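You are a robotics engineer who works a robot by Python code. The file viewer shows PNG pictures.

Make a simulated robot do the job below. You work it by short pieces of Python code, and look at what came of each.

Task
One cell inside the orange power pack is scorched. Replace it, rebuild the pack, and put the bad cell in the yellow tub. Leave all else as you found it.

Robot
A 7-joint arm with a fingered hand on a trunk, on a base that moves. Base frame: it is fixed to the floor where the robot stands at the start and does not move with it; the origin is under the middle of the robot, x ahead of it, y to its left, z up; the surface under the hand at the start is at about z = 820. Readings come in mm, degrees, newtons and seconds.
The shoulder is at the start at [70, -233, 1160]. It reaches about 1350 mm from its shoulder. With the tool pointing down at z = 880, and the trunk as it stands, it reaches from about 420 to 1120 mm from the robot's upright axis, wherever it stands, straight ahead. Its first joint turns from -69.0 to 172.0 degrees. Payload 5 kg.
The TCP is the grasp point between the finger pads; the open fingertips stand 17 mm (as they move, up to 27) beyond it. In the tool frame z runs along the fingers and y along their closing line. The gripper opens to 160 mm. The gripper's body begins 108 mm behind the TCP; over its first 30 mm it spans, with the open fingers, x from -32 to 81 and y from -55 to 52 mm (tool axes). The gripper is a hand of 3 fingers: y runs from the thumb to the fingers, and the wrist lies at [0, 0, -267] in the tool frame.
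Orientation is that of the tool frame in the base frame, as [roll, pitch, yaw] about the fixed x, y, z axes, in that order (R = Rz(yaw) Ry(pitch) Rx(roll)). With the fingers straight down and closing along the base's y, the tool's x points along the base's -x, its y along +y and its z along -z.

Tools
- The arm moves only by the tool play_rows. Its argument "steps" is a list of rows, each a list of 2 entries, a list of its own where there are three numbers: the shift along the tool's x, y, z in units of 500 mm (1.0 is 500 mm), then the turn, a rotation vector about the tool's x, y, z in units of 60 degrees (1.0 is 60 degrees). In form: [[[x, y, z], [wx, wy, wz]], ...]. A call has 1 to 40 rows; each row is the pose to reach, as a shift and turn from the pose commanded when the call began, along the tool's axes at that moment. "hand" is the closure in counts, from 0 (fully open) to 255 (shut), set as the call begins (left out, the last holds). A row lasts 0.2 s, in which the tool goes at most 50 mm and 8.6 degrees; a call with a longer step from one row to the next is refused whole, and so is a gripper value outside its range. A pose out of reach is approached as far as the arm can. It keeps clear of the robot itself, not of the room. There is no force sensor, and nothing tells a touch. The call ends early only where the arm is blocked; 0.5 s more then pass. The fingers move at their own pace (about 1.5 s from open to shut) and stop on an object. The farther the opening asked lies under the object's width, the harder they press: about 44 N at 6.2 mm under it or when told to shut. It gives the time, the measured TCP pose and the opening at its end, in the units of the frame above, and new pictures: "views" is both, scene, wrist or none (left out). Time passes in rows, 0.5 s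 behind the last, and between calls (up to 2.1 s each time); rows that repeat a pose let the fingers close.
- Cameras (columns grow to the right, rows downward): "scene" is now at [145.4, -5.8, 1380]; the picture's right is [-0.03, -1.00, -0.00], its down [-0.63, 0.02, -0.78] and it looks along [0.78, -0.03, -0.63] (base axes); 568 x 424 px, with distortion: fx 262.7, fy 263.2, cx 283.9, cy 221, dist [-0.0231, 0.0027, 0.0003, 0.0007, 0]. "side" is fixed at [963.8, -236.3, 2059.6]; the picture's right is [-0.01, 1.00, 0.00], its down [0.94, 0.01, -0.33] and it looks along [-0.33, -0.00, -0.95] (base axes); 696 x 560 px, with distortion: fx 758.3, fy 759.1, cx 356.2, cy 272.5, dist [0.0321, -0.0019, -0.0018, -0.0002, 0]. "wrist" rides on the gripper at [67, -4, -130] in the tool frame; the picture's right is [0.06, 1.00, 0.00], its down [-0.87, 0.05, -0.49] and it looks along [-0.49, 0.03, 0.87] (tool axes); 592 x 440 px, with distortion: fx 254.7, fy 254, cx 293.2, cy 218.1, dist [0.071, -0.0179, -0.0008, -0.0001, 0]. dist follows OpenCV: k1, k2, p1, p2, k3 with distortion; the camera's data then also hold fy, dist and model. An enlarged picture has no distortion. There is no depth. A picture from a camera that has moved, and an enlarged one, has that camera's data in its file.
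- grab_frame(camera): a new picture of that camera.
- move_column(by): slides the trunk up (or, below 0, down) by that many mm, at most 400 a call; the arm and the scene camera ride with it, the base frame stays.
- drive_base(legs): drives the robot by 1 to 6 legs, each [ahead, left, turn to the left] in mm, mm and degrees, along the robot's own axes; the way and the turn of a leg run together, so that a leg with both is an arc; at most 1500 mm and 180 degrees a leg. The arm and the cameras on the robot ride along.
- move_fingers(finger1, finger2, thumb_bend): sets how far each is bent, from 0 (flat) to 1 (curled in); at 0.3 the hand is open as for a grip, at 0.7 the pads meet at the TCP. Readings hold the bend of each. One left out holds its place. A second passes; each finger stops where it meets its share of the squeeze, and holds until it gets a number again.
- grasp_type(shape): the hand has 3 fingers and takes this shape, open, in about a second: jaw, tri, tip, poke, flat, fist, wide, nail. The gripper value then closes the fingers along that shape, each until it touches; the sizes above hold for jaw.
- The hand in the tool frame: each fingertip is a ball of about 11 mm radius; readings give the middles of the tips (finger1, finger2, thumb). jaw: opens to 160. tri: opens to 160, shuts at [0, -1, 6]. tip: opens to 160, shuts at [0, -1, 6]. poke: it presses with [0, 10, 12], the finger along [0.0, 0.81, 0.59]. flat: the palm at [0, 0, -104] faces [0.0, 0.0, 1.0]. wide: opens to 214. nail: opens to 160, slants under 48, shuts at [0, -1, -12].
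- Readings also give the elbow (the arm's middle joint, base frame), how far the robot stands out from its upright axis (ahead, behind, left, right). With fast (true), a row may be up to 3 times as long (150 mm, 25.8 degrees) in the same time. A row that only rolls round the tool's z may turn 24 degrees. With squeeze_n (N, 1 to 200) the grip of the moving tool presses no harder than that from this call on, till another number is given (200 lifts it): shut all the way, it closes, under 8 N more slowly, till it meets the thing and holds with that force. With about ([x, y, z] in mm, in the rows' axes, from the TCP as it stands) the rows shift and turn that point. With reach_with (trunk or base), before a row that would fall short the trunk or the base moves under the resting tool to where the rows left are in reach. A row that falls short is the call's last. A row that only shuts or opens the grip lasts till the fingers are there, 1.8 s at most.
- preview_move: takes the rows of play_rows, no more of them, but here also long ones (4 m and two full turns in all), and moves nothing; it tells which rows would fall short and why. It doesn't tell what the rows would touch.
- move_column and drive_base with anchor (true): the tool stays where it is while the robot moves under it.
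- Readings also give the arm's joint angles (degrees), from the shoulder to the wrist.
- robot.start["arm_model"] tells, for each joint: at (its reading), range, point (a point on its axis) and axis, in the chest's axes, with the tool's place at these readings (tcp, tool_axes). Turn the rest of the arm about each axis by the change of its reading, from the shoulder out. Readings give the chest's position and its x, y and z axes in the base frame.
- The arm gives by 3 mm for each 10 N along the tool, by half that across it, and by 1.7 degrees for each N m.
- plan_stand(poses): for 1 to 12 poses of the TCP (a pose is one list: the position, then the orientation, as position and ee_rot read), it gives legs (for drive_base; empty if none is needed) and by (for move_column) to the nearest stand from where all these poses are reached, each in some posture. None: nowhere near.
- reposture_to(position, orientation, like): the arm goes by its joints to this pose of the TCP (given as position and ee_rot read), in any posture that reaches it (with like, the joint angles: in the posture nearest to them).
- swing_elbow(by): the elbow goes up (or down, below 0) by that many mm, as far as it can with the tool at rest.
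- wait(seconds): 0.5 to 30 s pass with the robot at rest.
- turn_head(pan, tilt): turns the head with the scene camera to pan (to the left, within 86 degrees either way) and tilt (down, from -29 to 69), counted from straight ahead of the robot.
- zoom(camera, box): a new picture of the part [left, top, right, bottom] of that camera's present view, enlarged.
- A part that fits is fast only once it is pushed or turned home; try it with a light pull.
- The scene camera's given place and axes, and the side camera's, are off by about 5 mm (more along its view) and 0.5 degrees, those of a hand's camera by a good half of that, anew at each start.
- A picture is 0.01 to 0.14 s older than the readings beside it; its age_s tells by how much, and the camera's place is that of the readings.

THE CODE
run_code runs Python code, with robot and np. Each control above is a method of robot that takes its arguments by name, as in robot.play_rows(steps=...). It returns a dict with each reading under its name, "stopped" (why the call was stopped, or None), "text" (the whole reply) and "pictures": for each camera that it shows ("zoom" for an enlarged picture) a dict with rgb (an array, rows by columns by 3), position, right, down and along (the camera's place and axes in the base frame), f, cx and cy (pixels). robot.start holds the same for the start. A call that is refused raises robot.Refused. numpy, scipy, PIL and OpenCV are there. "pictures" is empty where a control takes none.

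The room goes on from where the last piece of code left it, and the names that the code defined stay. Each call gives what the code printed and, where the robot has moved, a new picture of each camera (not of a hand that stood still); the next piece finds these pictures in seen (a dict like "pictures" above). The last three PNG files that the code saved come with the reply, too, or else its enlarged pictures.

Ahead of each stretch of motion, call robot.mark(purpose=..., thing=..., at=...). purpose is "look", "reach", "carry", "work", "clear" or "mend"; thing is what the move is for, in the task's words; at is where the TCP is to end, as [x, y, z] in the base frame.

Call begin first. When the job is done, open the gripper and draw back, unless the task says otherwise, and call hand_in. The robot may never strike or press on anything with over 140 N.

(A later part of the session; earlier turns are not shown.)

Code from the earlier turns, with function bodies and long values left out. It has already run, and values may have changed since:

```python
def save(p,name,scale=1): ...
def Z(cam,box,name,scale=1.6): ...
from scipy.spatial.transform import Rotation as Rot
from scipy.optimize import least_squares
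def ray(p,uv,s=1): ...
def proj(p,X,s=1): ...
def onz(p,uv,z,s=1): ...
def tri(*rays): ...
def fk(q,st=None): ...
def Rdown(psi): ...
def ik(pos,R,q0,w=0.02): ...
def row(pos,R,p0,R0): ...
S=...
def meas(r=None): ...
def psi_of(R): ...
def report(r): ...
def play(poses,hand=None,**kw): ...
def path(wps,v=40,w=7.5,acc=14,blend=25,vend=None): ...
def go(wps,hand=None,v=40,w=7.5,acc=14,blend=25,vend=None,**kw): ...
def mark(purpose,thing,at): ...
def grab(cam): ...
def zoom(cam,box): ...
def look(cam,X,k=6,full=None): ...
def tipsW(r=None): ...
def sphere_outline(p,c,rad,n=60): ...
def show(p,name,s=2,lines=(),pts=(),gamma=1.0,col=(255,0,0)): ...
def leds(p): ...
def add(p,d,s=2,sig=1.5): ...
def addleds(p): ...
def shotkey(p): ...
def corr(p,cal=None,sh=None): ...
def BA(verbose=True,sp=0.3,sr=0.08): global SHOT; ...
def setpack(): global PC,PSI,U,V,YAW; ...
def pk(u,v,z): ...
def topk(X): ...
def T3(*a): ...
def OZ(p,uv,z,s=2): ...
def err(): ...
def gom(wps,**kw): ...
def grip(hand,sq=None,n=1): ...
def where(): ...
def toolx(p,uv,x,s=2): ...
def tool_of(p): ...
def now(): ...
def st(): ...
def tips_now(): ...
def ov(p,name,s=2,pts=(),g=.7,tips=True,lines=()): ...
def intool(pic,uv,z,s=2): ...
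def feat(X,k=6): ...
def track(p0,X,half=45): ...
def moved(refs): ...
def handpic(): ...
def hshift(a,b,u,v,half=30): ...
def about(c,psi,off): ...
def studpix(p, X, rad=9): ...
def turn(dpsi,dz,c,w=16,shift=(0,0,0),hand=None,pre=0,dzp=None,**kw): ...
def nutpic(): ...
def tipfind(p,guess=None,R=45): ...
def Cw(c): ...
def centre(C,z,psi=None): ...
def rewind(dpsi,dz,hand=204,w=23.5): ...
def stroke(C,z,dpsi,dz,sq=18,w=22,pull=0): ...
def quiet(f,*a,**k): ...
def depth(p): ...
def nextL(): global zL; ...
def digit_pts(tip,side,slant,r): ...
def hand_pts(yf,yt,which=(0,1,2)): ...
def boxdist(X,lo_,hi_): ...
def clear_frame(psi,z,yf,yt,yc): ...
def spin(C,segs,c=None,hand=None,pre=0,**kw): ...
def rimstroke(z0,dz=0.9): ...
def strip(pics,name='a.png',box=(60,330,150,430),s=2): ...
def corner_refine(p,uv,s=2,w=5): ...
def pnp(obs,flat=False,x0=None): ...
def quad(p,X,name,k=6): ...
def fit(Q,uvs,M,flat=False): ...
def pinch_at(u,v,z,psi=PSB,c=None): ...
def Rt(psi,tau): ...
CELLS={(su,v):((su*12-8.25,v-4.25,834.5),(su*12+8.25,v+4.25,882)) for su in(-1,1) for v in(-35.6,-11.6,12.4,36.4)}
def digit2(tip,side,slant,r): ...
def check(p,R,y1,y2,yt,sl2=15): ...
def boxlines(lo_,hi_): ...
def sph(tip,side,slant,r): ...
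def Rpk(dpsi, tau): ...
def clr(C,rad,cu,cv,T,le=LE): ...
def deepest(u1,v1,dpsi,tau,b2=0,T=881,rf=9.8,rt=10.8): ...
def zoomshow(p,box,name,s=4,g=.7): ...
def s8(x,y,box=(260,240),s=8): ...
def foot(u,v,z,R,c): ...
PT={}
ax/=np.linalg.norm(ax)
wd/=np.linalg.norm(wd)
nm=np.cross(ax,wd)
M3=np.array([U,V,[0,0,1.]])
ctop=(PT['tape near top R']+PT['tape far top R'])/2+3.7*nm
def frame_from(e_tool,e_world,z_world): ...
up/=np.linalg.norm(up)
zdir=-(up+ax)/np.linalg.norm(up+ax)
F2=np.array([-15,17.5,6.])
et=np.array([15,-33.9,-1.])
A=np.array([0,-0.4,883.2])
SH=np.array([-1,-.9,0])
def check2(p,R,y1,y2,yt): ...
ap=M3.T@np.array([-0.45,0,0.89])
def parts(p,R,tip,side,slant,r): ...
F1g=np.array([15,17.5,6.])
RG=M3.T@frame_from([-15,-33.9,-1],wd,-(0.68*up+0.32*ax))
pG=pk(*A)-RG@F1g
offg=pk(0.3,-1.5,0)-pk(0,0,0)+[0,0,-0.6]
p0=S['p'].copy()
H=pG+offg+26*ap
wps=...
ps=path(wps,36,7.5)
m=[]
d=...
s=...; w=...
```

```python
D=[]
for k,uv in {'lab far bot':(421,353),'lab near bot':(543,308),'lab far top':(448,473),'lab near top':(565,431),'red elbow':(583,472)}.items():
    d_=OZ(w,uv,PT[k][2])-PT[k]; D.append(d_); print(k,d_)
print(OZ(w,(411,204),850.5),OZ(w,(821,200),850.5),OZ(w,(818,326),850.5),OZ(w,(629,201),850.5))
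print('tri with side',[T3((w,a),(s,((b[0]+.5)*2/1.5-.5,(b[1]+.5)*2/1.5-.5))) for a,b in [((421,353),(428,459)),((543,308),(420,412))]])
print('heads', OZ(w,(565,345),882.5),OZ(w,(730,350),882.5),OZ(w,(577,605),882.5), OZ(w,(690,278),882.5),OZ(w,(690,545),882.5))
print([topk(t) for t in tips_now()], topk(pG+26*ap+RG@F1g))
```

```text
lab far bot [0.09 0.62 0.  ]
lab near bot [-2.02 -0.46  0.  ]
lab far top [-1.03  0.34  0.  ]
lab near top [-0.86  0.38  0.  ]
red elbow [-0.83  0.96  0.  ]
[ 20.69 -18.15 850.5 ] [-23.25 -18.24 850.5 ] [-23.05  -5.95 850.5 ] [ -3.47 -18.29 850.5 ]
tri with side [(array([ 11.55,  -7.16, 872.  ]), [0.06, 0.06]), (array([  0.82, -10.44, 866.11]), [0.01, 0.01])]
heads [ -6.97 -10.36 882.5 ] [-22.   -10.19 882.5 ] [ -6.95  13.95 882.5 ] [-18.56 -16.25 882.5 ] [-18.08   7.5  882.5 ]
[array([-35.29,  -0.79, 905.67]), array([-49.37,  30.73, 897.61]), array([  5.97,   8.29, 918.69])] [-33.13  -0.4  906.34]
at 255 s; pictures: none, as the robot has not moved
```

```python
offg=pk(1.4,-1.0,0)-pk(0,0,0)+[0,0,-0.4]
r=go([(pG+offg+14*ap,RG),(pG+offg,RG)],v=6,acc=4,blend=3,vend=2,squeeze_n=6); print(r['bend'])
st(); print([topk(t) for t in tips_now()])
w0=zoom('wrist',[220,110,380,230]); ov(w0,'a.png',2)
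s0=look('side',pk(0,0,885),6); ov(s0,'c.png',1.5)
```

```text
t 256.4 pos [ 544.8 -124.7  894.8] err [-1.03  2.01  1.25] psi 71.00 roterr [ 0.02 -0.16  0.33] gap 30.0 stopped None
   tips [[16.1, 18.5, 6.1], [-15.1, 39.9, 5.9], [0.1, -23.8, 5.4]] q [129.0, 21.9, -121.5, 142.5, -68.1, -1.7, 42.3]
[0.66, 0.55, 0.64]
settled TCP in pack [ -3.53  13.92 894.41] cmd [ -3.42  11.86 893.55] psi-PSI -6.93 tilt [ -8.5 -17.4]
[array([-21.07,  -0.41, 883.19]), array([-37.  ,  32.94, 875.1 ]), array([ 20.5 ,  10.67, 897.15])]
at 256 s; pictures: scene, wrist, side, a.png, c.png
```

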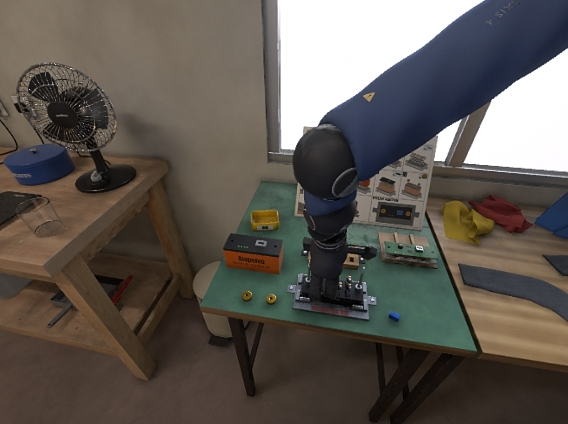

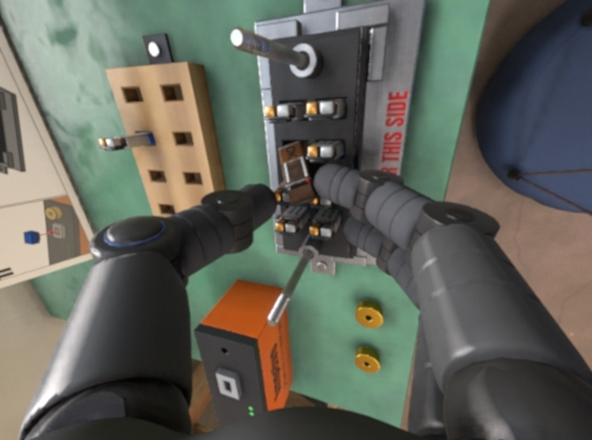

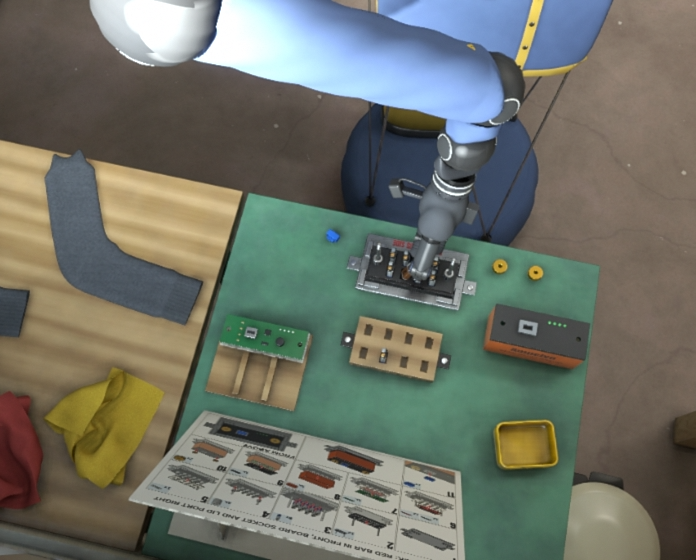

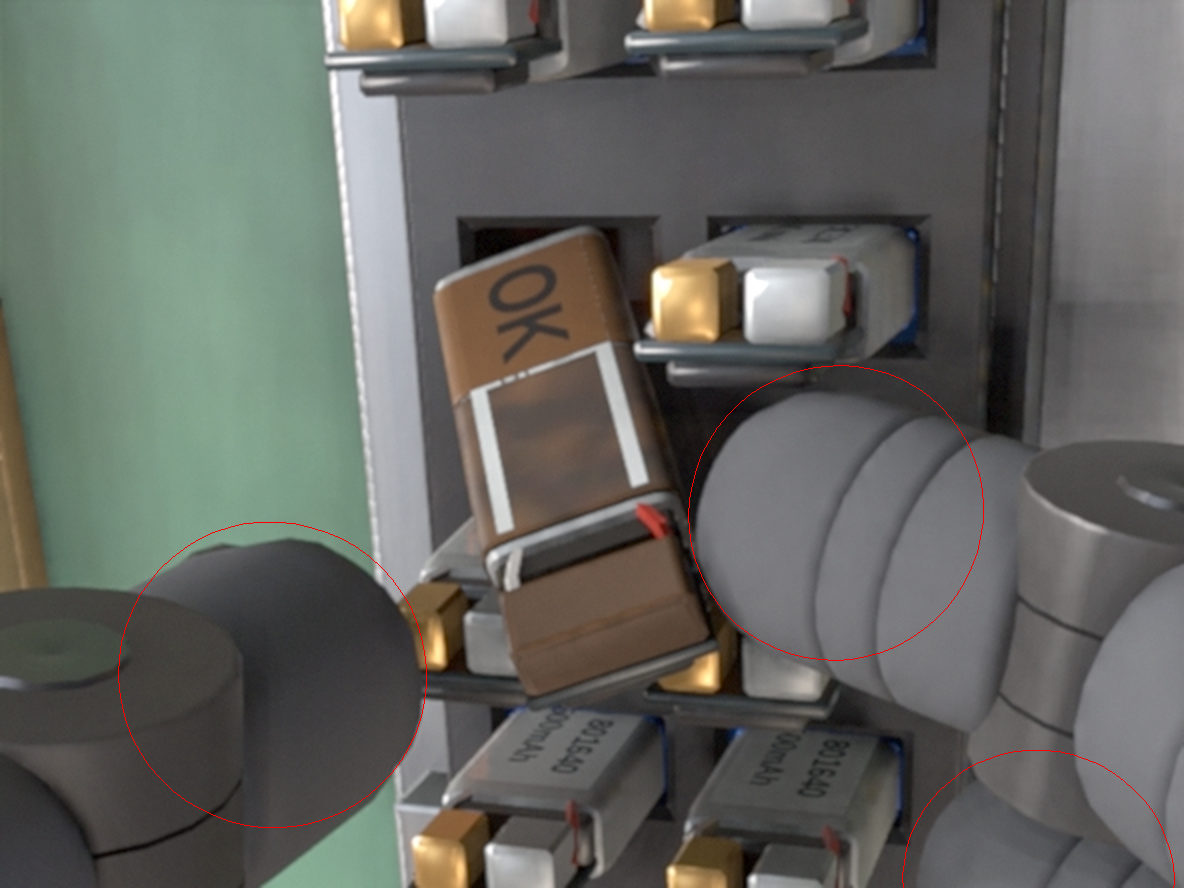

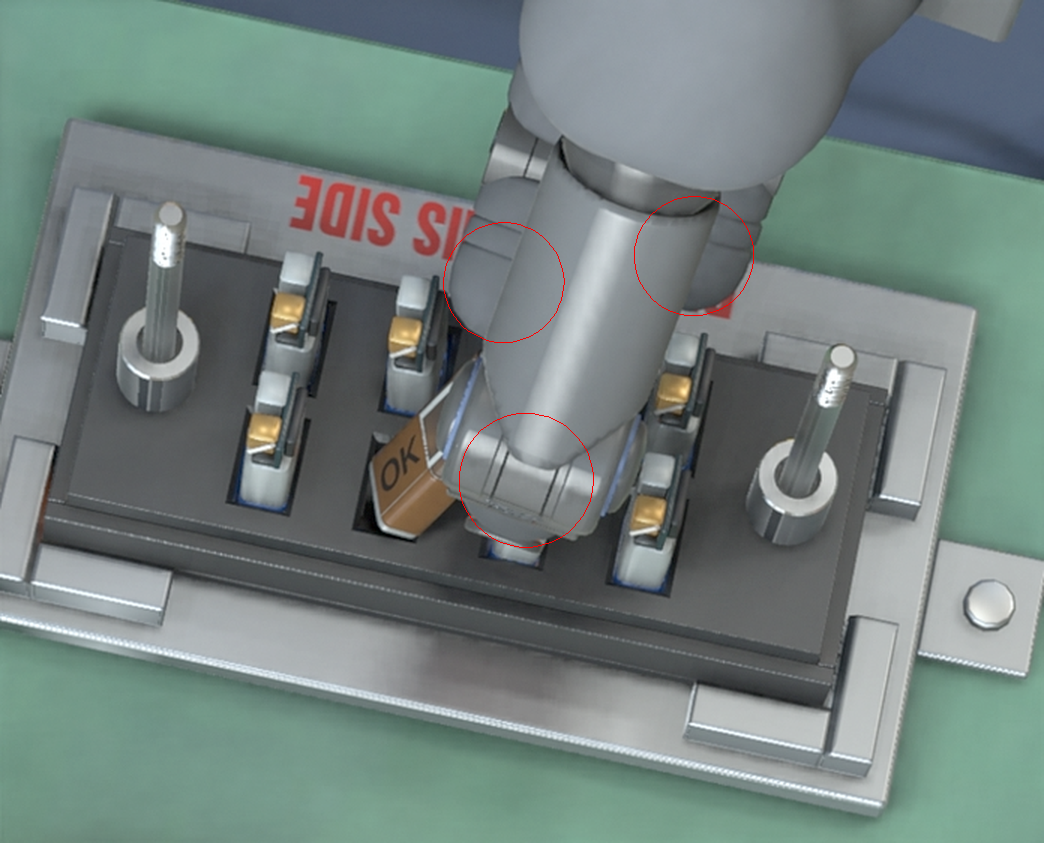

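```python
mark('work','scorched cell',S['p'])
r=robot.move_fingers(finger1=0.675,thumb_bend=0.705); report(r); print(r['bend'])
w1=zoom('wrist',[220,110,380,230]); 
strip([w0,w1],'a.png',(80,444,130,500),2)
```

```text
t 257.6 pos [ 545.1 -124.8  894.8] err [-0.73  1.91  1.25] psi 70.83 roterr [ 0.24 -0.14  0.23] gap 21.2 stopped None
   tips [[14.8, 17.6, 5.8], [-15.1, 39.9, 5.9], [0.3, -15.3, 6.1]] q [129.0, 21.9, -121.5, 142.5, -68.1, -1.7, 42.3]
[0.67, 0.55, 0.69]
at 258 s; pictures: scene, wrist, side, a.png
```

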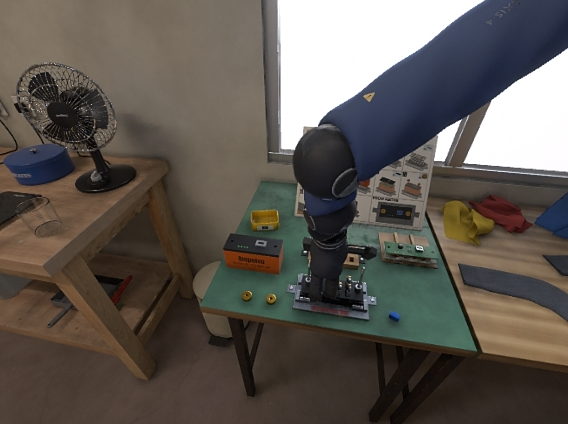

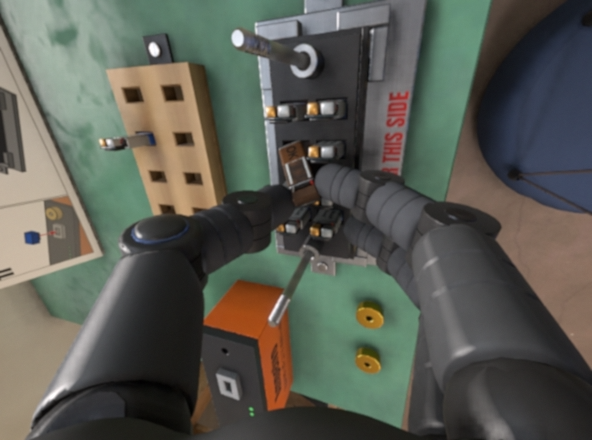

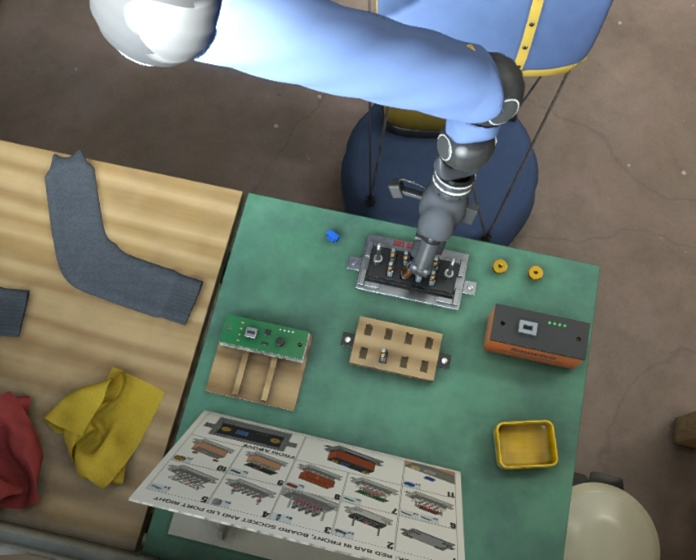

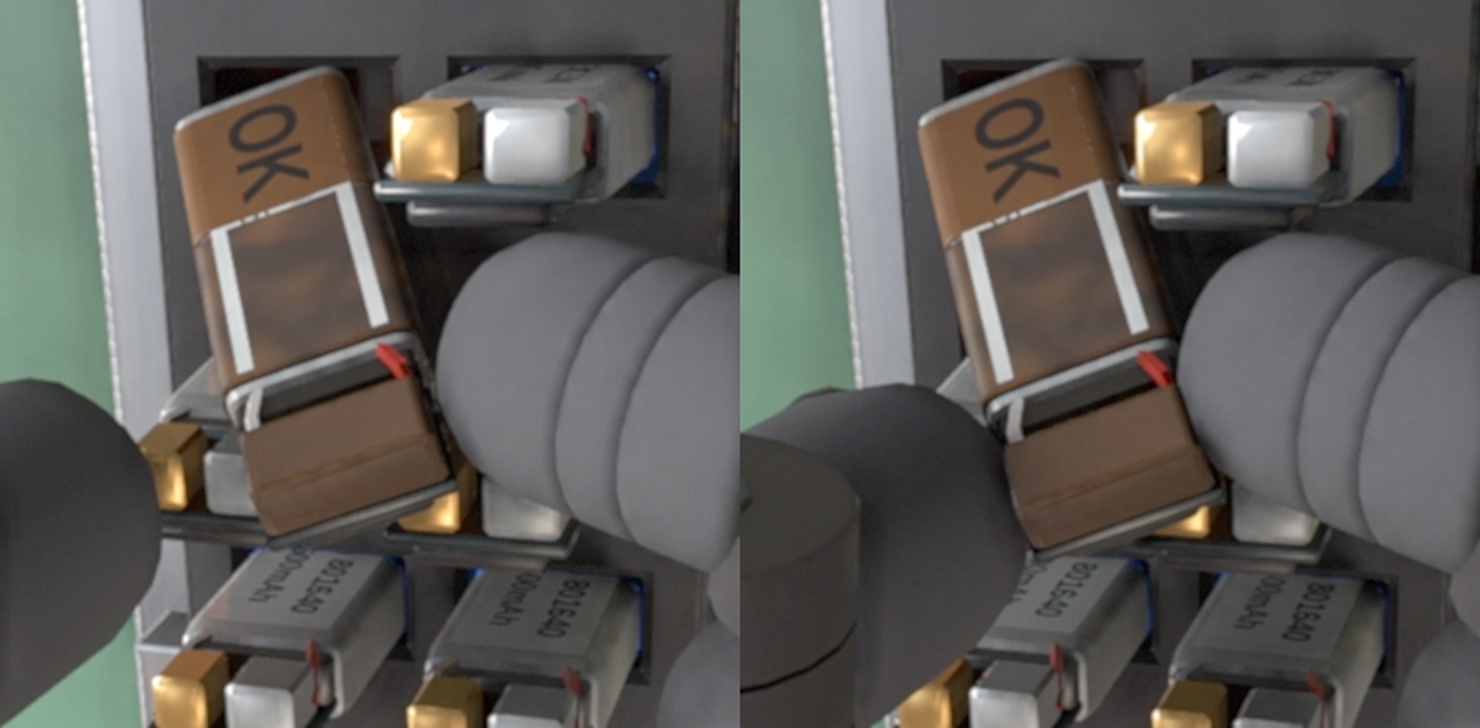

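```python
p0=S['p'].copy()
mark('carry','scorched cell',p0+[0,0,42])
r=go([(p0+[0,0,42],RG)],v=12,acc=3,vend=6); print(r['bend'])
w2=zoom('wrist',[220,110,380,230]); 
strip([w1,w2],'a.png',(80,444,130,500),2)
s2=look('side',pk(0,0,905),6); show(s2,'c.png',1.5,gamma=.7)
```

```text
t 259.5 pos [ 543.3 -124.8  936.2] err [-2.53  1.91  0.65] psi 70.90 roterr [ 0.3  -0.27  0.33] gap 20.6 stopped None
   tips [[14.8, 20.2, 7.1], [-15.1, 39.9, 5.9], [-0.2, -12.6, 5.7]] q [133.1, 23.4, -119.2, 142.5, -68.4, 3.8, 41.1]
[0.65, 0.55, 0.7]
at 260 s; pictures: scene, wrist, side, a.png, c.png
```

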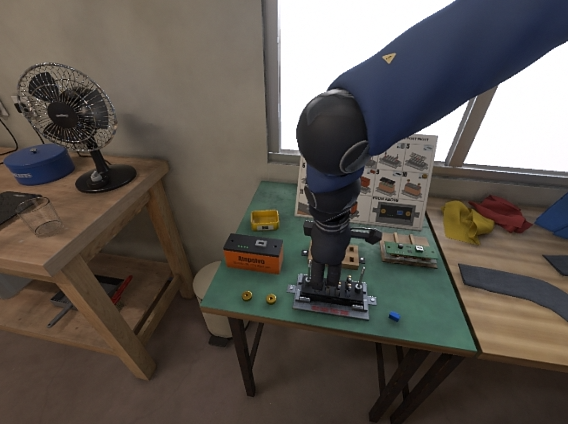

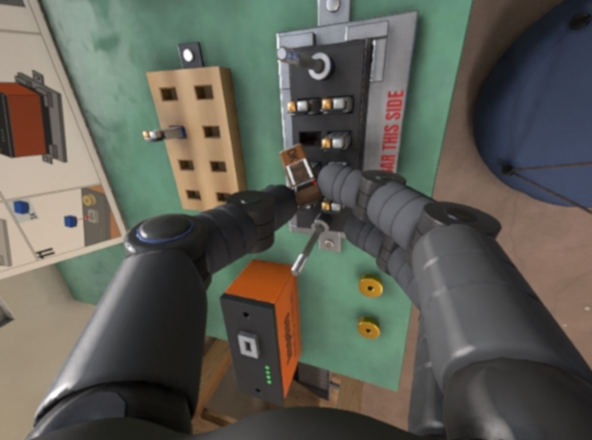

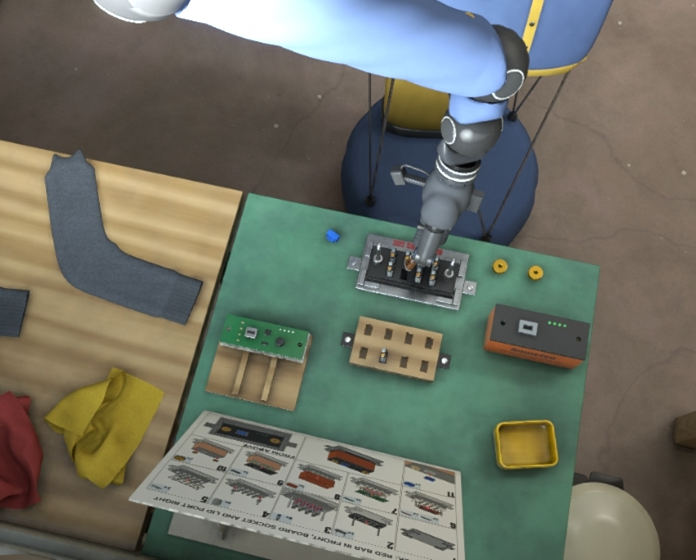

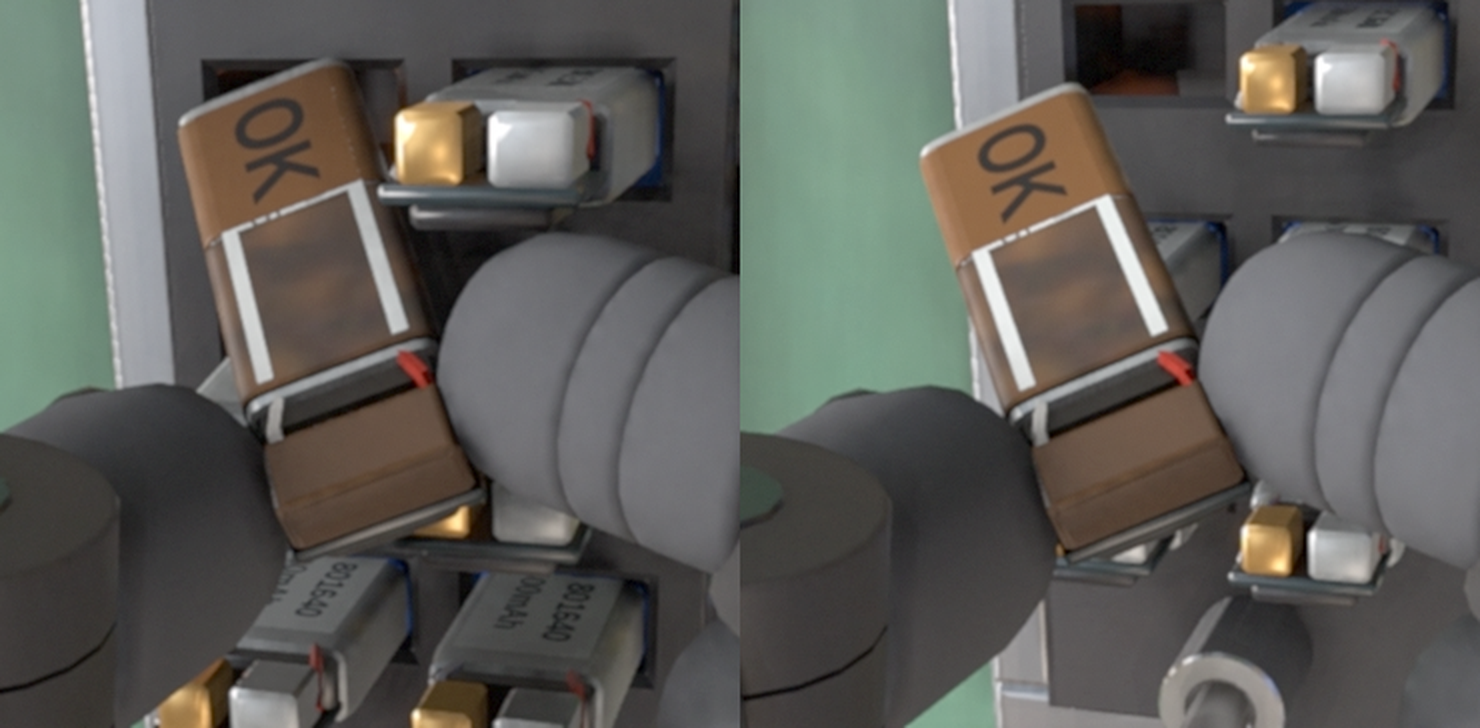

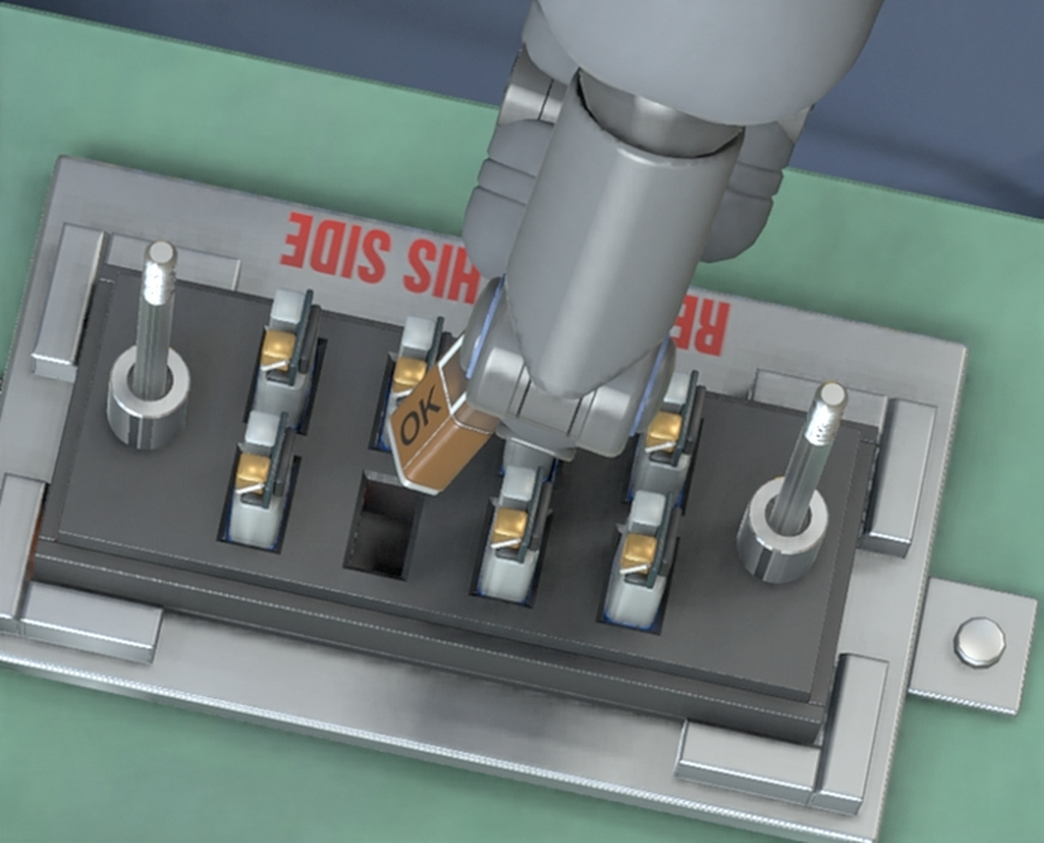

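```python
Cm=np.array([wd,nm,ax]).T
def cellpt(p,uv,n=-4.25,s=2):
    o,d=ray(corr(p),uv,s); o=topk(o); d=M3@d; t=(n-(o-ctop)@nm)/(d@nm); return Cm.T@(o+t*d-ctop)
f0={'fb':(470,390),'nb':(610,342),'ft':(505,532),'nt':(640,487),'O':(523,291),'wt':(513,553)}
f2={'fb':(493,411),'nb':(630,356),'ft':(546,551),'nt':(680,495),'O':(532,313),'wt':(561,566)}
CM={k:cellpt(w0,v) for k,v in f0.items()}; sh=-(CM['fb']+CM['nb']+CM['ft']+CM['nt'])[0]/4
for k in CM: CM[k][0]+=sh
print({k:np.round(v,1) for k,v in CM.items()},sh)
def cellfit(obs,R0,t0):
    def f(x):
        R=Rot.from_rotvec(x[3:]).as_matrix()@R0; return np.concatenate([ (lambda o,d,X:np.cross(X-o,d))(*ray(corr(p),uv,s),t0+x[:3]+R@(CM[k] if isinstance(k,str) else np.array(k))) for p,uv,k,s in obs])
    s_=least_squares(f,np.zeros(6)); return Rot.from_rotvec(s_.x[3:]).as_matrix()@R0,t0+s_.x[:3],np.abs(s_.fun).max()
obs=[(w2,v,k,2) for k,v in f2.items()]
for extra in ([],[(s2,(451,412),'fb',1.5),(s2,(441,364),'nb',1.5),(s2,(414,429),'O',1.5)]):
    Rc,tc,e=cellfit(obs+extra,M3.T@Cm,pk(*ctop)+[0,0,42]); print('top',topk(tc),'axes',(M3@Rc).T,'foot',topk(tc-48*Rc[:,2]),e)
pn,Rn=tool_of(w2); print(topk(pn),topk(S['p']),[topk(t) for t in tips_now()])
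```

```text
{'fb': array([  6.2,  -4.3, -29.3]), 'nb': array([ -6.3,  -4.2, -28.9]), 'ft': array([  5.6,  -4.3, -11.1]), 'nt': array([ -5.5,  -4.3, -10.8]), 'O': array([ -0.1,  -4.2, -39.8]), 'wt': array([ 5.3, -4.2, -8.5])} -0.4070805167831051
top [-10.46   8.08 930.59] axes [[ 0.87  0.33  0.38]
 [-0.1   0.85 -0.52]
 [-0.49  0.41  0.77]] foot [ 13.07 -11.52 893.63] 0.2078831414321627
top [-10.58   7.91 930.79] axes [[ 0.86  0.31  0.4 ]
 [-0.09  0.87 -0.49]
 [-0.5   0.38  0.78]] foot [ 13.26 -10.54 893.44] 0.60040993253142
[ -4.35  13.08 934.9 ] [ -3.42  11.86 935.55] [array([-23.02,   0.2 , 922.14]), array([-37.79,  32.19, 915.63]), array([  9.32,  11.35, 933.65])]
at 260 s; pictures: none, as the robot has not moved
```

```python
Rc1,tc1,_=cellfit(obs,M3.T@Cm,pk(*ctop)+[0,0,42])
Rc=Rot.from_matrix([Rc,Rc1]).mean().as_matrix(); tc=(tc+tc1)/2
Rct=Rn.T@Rc; cf=Rn.T@(tc-48*Rc[:,2]-pn); RN=M3.T@Rct.T
print(cf,psi_of(RN)-PSI,M3@RN[:,2])
offr=pk(0.2,-1.3,0)-pk(0,0,0)+[0,0,-0.7]
def slerp(Ra,Rb,a): return Ra@Rot.from_rotvec(a*Rot.from_matrix(Ra.T@Rb).as_rotvec()).as_matrix()
P1=foot(114.7,51,845,RN,cf)+offr; p0=S['p'].copy()
wps=[(p0+50*U+[0,0,4],slerp(RG,RN,.2)),(P1+[0,0,26],RN),(P1,RN)]
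ps=path(wps,26,5.5,9,14,5); print(len(ps))
for p_,R_ in ps:
    d=digit2((15,20,6),1,43,10.3)+digit2((-15,40,6),1,35,10.3)+digit2((0,-13,5),-1,29,11)
    print(topk(p_+R_@cf),round(min(boxdist(p_+R_@c,(0,sv,850),(0,sv,935.6))-r-3 for c,r in d for sv in(-60,60)),1),round(min((p_+R_@c)[2]-r for c,r in d),1))
pv=robot.preview_move(steps=[row(p_,R_,S['p'],S['R']) for p_,R_ in ps+[(P1-[0,0,18],RN)]])['text']; print(pv)
if 'every row is in reach' in pv:
    mark('carry','scorched cell',P1-[0,0,18])
    r=play(ps); print(r['bend'])
    w3=zoom('wrist',[220,110,380,230]); show(w3,'a.png',2,gamma=.7)
    s3=look('side',pk(114.7,51,850),6); zoomshow(s3,(290,220,410,340),'b.png',7)
    c3=look('scene',pk(114.7,51,850),6); zoomshow(c3,(224,150,344,270),'c.png',7)
    st()
```

```text
[19.86 -5.62 46.62] -21.448218626097706 [-0.11  0.37 -0.92]
13
[ 18.87 -12.03 894.18] 29.3 903.3
[ 31.28 -11.07 894.22] 19.7 905.9
[ 50.82  -9.3  894.31] 12.1 909.8
[ 65.    -2.58 891.08] 3.9 911.6
[ 73.77   6.33 886.52] 5.9 910.3
[ 82.53  15.41 882.32] 16.4 908.0
[ 91.31  24.64 878.51] 29.9 905.9
[100.13  34.01 875.09] 44.6 904.0
[108.06  42.44 872.38] 58.1 900.4
[112.96  48.43 867.88] 66.3 895.0
[114.9  49.7 856. ] 66.1 883.1
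[114.9  49.7 847.8] 64.0 874.9
[114.9  49.7 844.3] 63.3 871.4
every row is in reach
fingertips at the last pose, as now bent (base frame): [[653.0, -111.0, 872.0], [655.0, -78.0, 887.0], [688.0, -118.0, 870.0]]
t 262.6 pos [ 678.1 -114.2  897.3] err [-0.1   0.39  2.77] psi 56.68 roterr [-0.04 -0.48  0.14] gap 20.6 stopped None
   tips [[14.8, 20.2, 7.1], [-15.1, 39.9, 5.9], [-0.2, -12.6, 5.7]] q [118.6, 43.9, -120.2, 118.1, -49.8, 21.0, 23.2]
[0.65, 0.55, 0.7]
settled TCP in pack [122.87  51.78 896.99] cmd [123.5   51.38 894.53] psi-PSI -21.30 tilt [22.65  2.14]
at 263 s; pictures: scene, wrist, side, a.png, b.png, c.png
```

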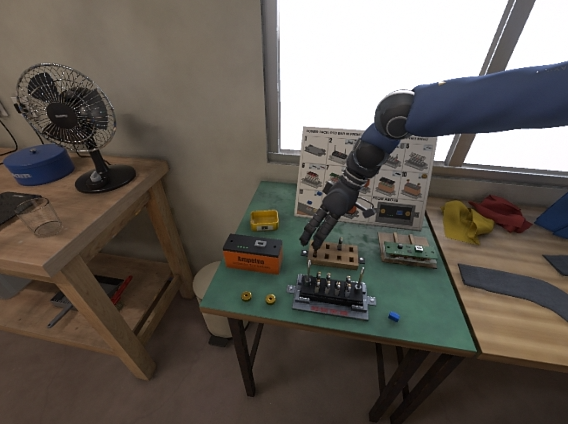

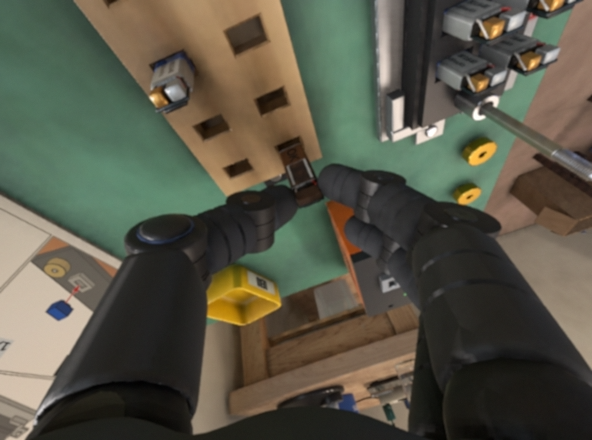

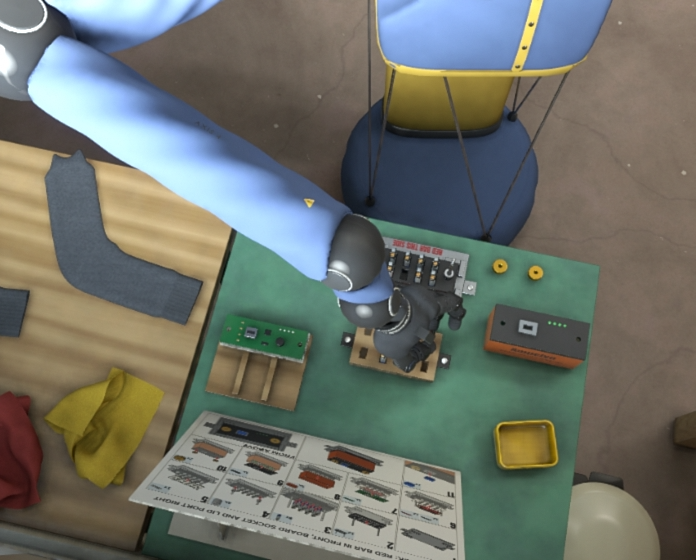

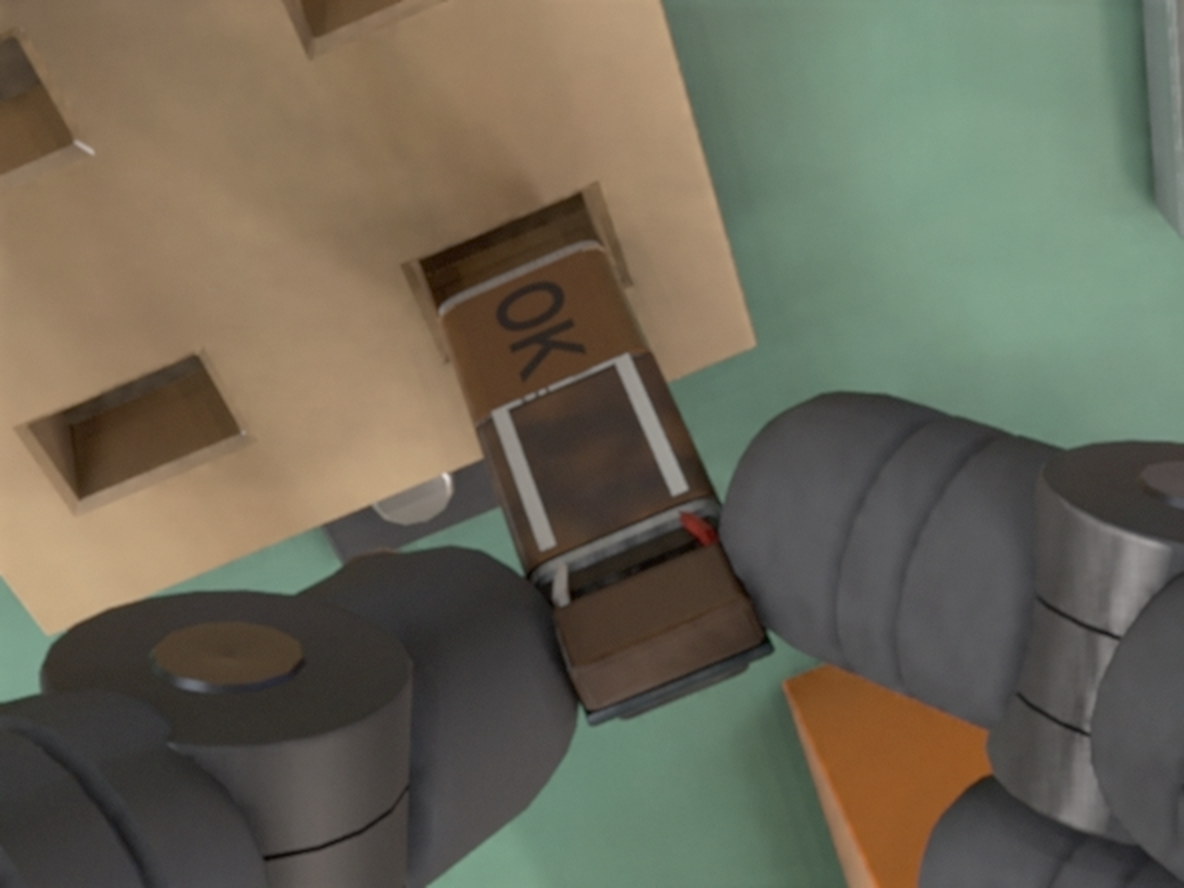

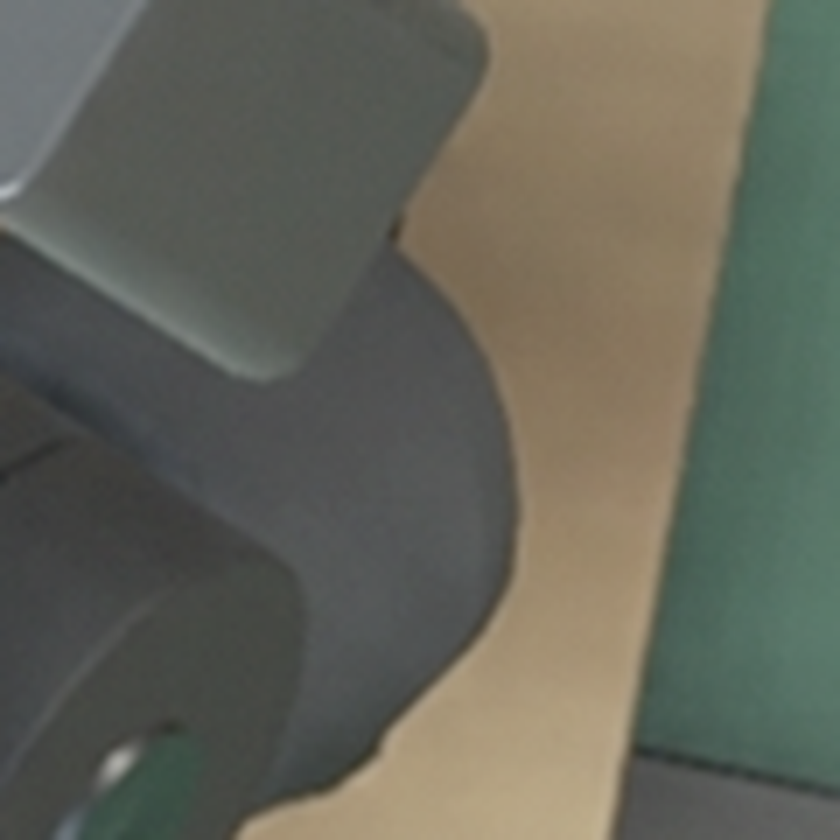

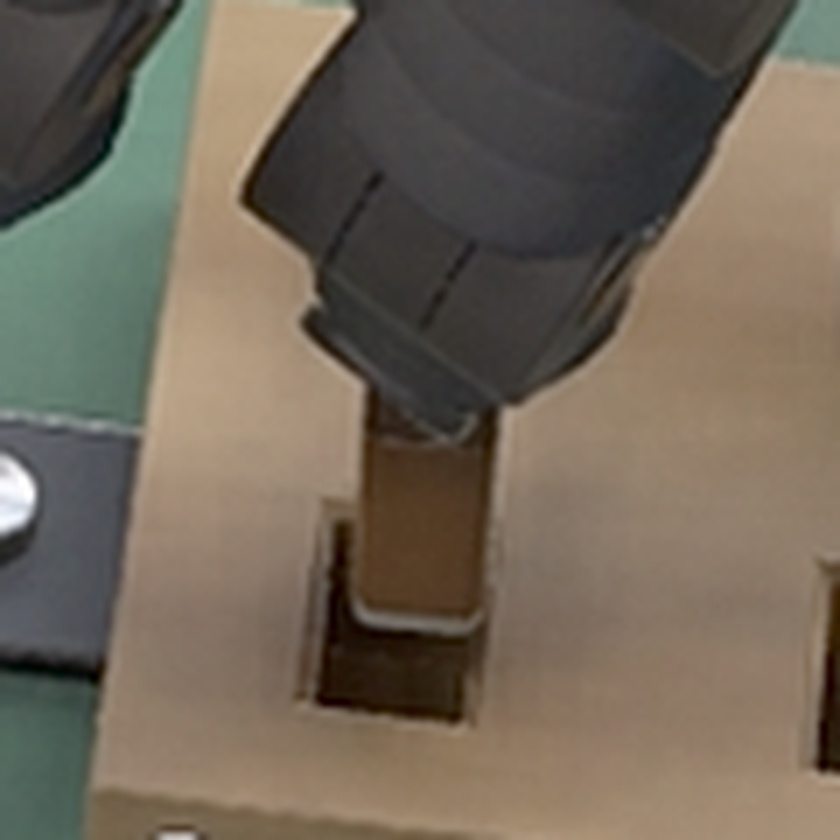

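```python
def footfit(obs,z0):
    """obs: (pic, uv of a foot point, its offset from the foot's centre, uv of a rim point, its offset from the slot's centre)"""
    rays=[]
    for p,uv,o1,uv2,o2 in obs:
        sl=OZ(p,uv2,z0)-np.array(o2); o,d=ray(corr(p),uv,2); rays.append((topk(o)-sl-np.array(o1),M3@d)); print('  slot seen at',sl)
    return tri(*rays)
b=(224,150)
X,e=footfit([(c3,s8(418,630,b,7),(-8.1,0,0),s8(384,716,b,7),(-10,0,0)),(w3,(517,268),(0,-4.0,0),(499.5,222),(0,-6.1,0))],839); print(X,e)
print('yaw',OZ(w3,(455,298),839+X[2])-OZ(w3,(580,243),839+X[2]),OZ(w3,(401,264),839)-OZ(w3,(598,180),839))
f3={'fb':(493,412),'nb':(629,355),'ft':(547,549),'nt':(681,493),'O':(531,305),'wt':(561,564)}
Rc,tc,e=cellfit([(w3,v,k,2) for k,v in f3.items()],M3.T,pk(114.7,51,895)); print(topk(tc),(M3@Rc).T,topk(tc-48*Rc[:,2]))
```

```text
slot seen at [115.25  51.38 839.  ]
  slot seen at [114.12  52.18 839.  ]
[-0.02 -1.54  6.84] [0.16, 0.16]
yaw [12.51  0.28  0.  ] [20.04  0.12  0.  ]
[114.23  50.56 894.23] [[ 1.    0.02  0.  ]
 [-0.02  1.   -0.03]
 [-0.    0.03  1.  ]] [114.34  49.24 846.24]
at 263 s; pictures: none, as the robot has not moved
```

```python
p0=S['p'].copy(); dv=1.5*V
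r=play([(p0+dv*a+[0,0,-dz],RN) for a,dz in ((.6,1.5),(1,3.5),(1,6),(1,9),(1,12.5),(1,16),(1,18))]); print(r['bend'])
w4=zoom('wrist',[220,110,380,230]); c4=look('scene',pk(114.7,51,850),6)
strip([w3,w4],'a.png',(60,400,150,450),2); zoomshow(c4,(224,150,344,270),'c.png',5)
st()
```

```text
t 264.3 pos [ 679.5 -112.4  877.6] err [0.98 0.72 1.07] psi 56.49 roterr [-0.07 -0.34 -0.03] gap 20.6 stopped None
   tips [[14.8, 20.2, 7.1], [-15.1, 39.9, 5.9], [-0.2, -12.6, 5.7]] q [116.9, 43.7, -120.3, 117.8, -49.3, 19.7, 22.7]
[0.65, 0.55, 0.7]
settled TCP in pack [123.47  53.69 876.4 ] cmd [123.5   52.88 876.53] psi-PSI -21.45 tilt [22.65  2.27]
at 264 s; pictures: scene, wrist, side, a.png, c.png
```

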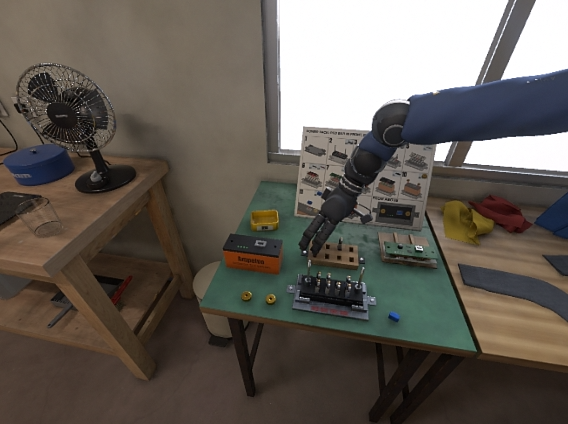

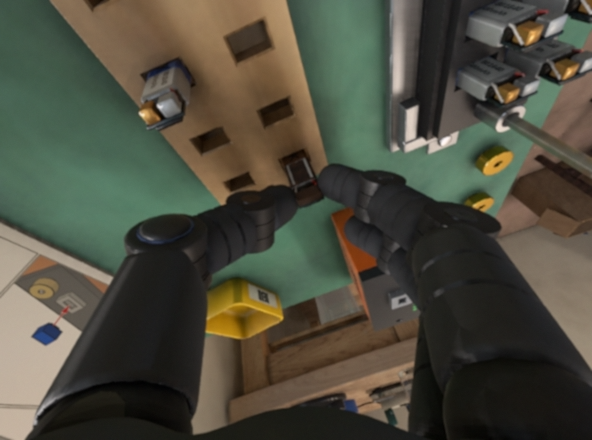

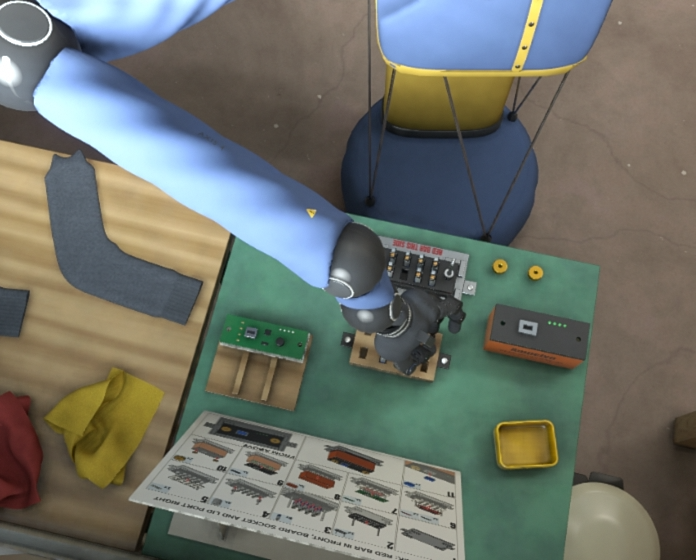

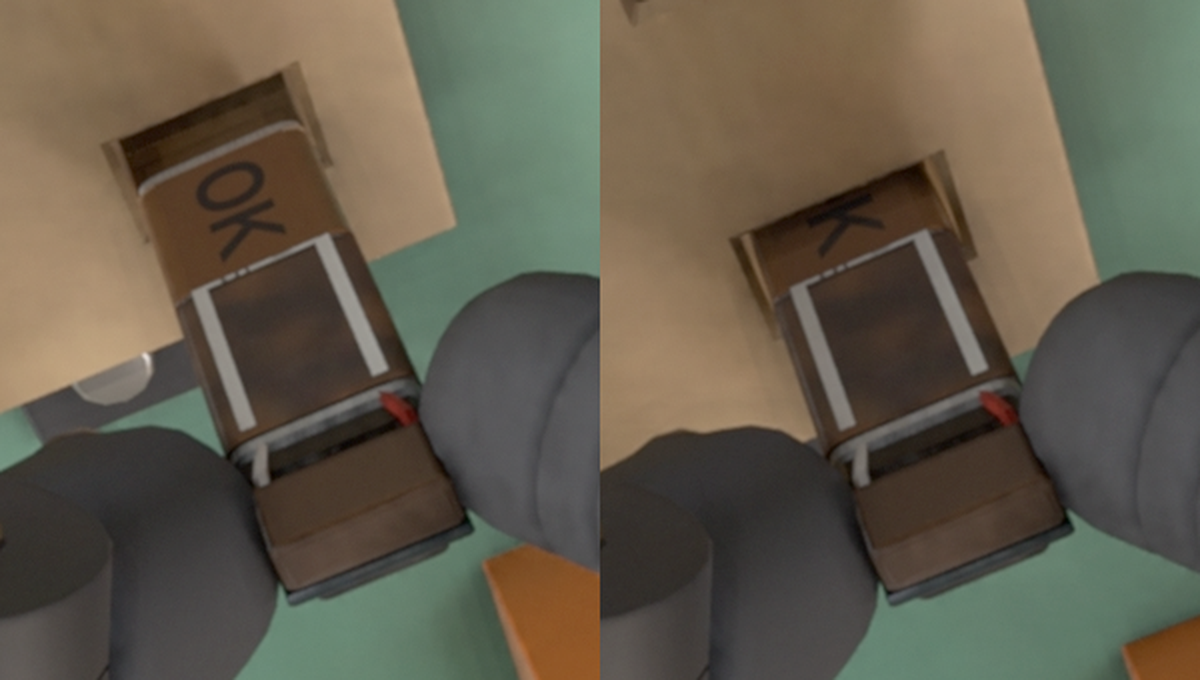

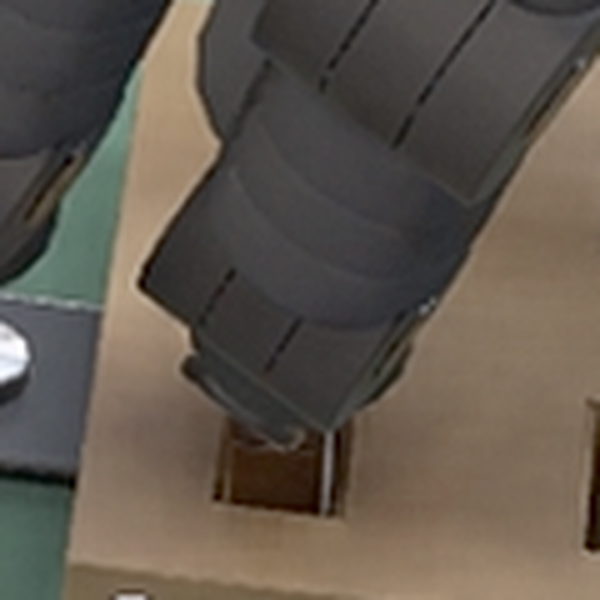

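```python
mark('clear','scorched cell',S['p']+[0,0,30])
r=robot.move_fingers(finger1=0.63,thumb_bend=0.655); report(r); print(r['bend'])
w5=zoom('wrist',[220,110,380,230]); strip([w4,w5],'c.png',(60,400,150,450),1)
wf=grab('wrist'); ws=look('wrist',pk(154.7,-17,860),5,wf); show(ws,'a.png',2,gamma=.7)
cs=look('scene',pk(154.7,-17,860),6); zoomshow(cs,(234,150,334,270),'b.png',7)
```

```text
t 265.5 pos [ 679.5 -112.3  877.7] err [0.98 0.82 1.17] psi 56.49 roterr [-0.07 -0.34 -0.03] gap 32.0 stopped None
   tips [[14.8, 24.4, 5.5], [-15.1, 39.9, 5.9], [0.3, -21.1, 5.5]] q [116.9, 43.7, -120.3, 117.8, -49.3, 19.7, 22.7]
[0.63, 0.55, 0.65]
at 265 s; pictures: scene, wrist, side, c.png, a.png, b.png
```

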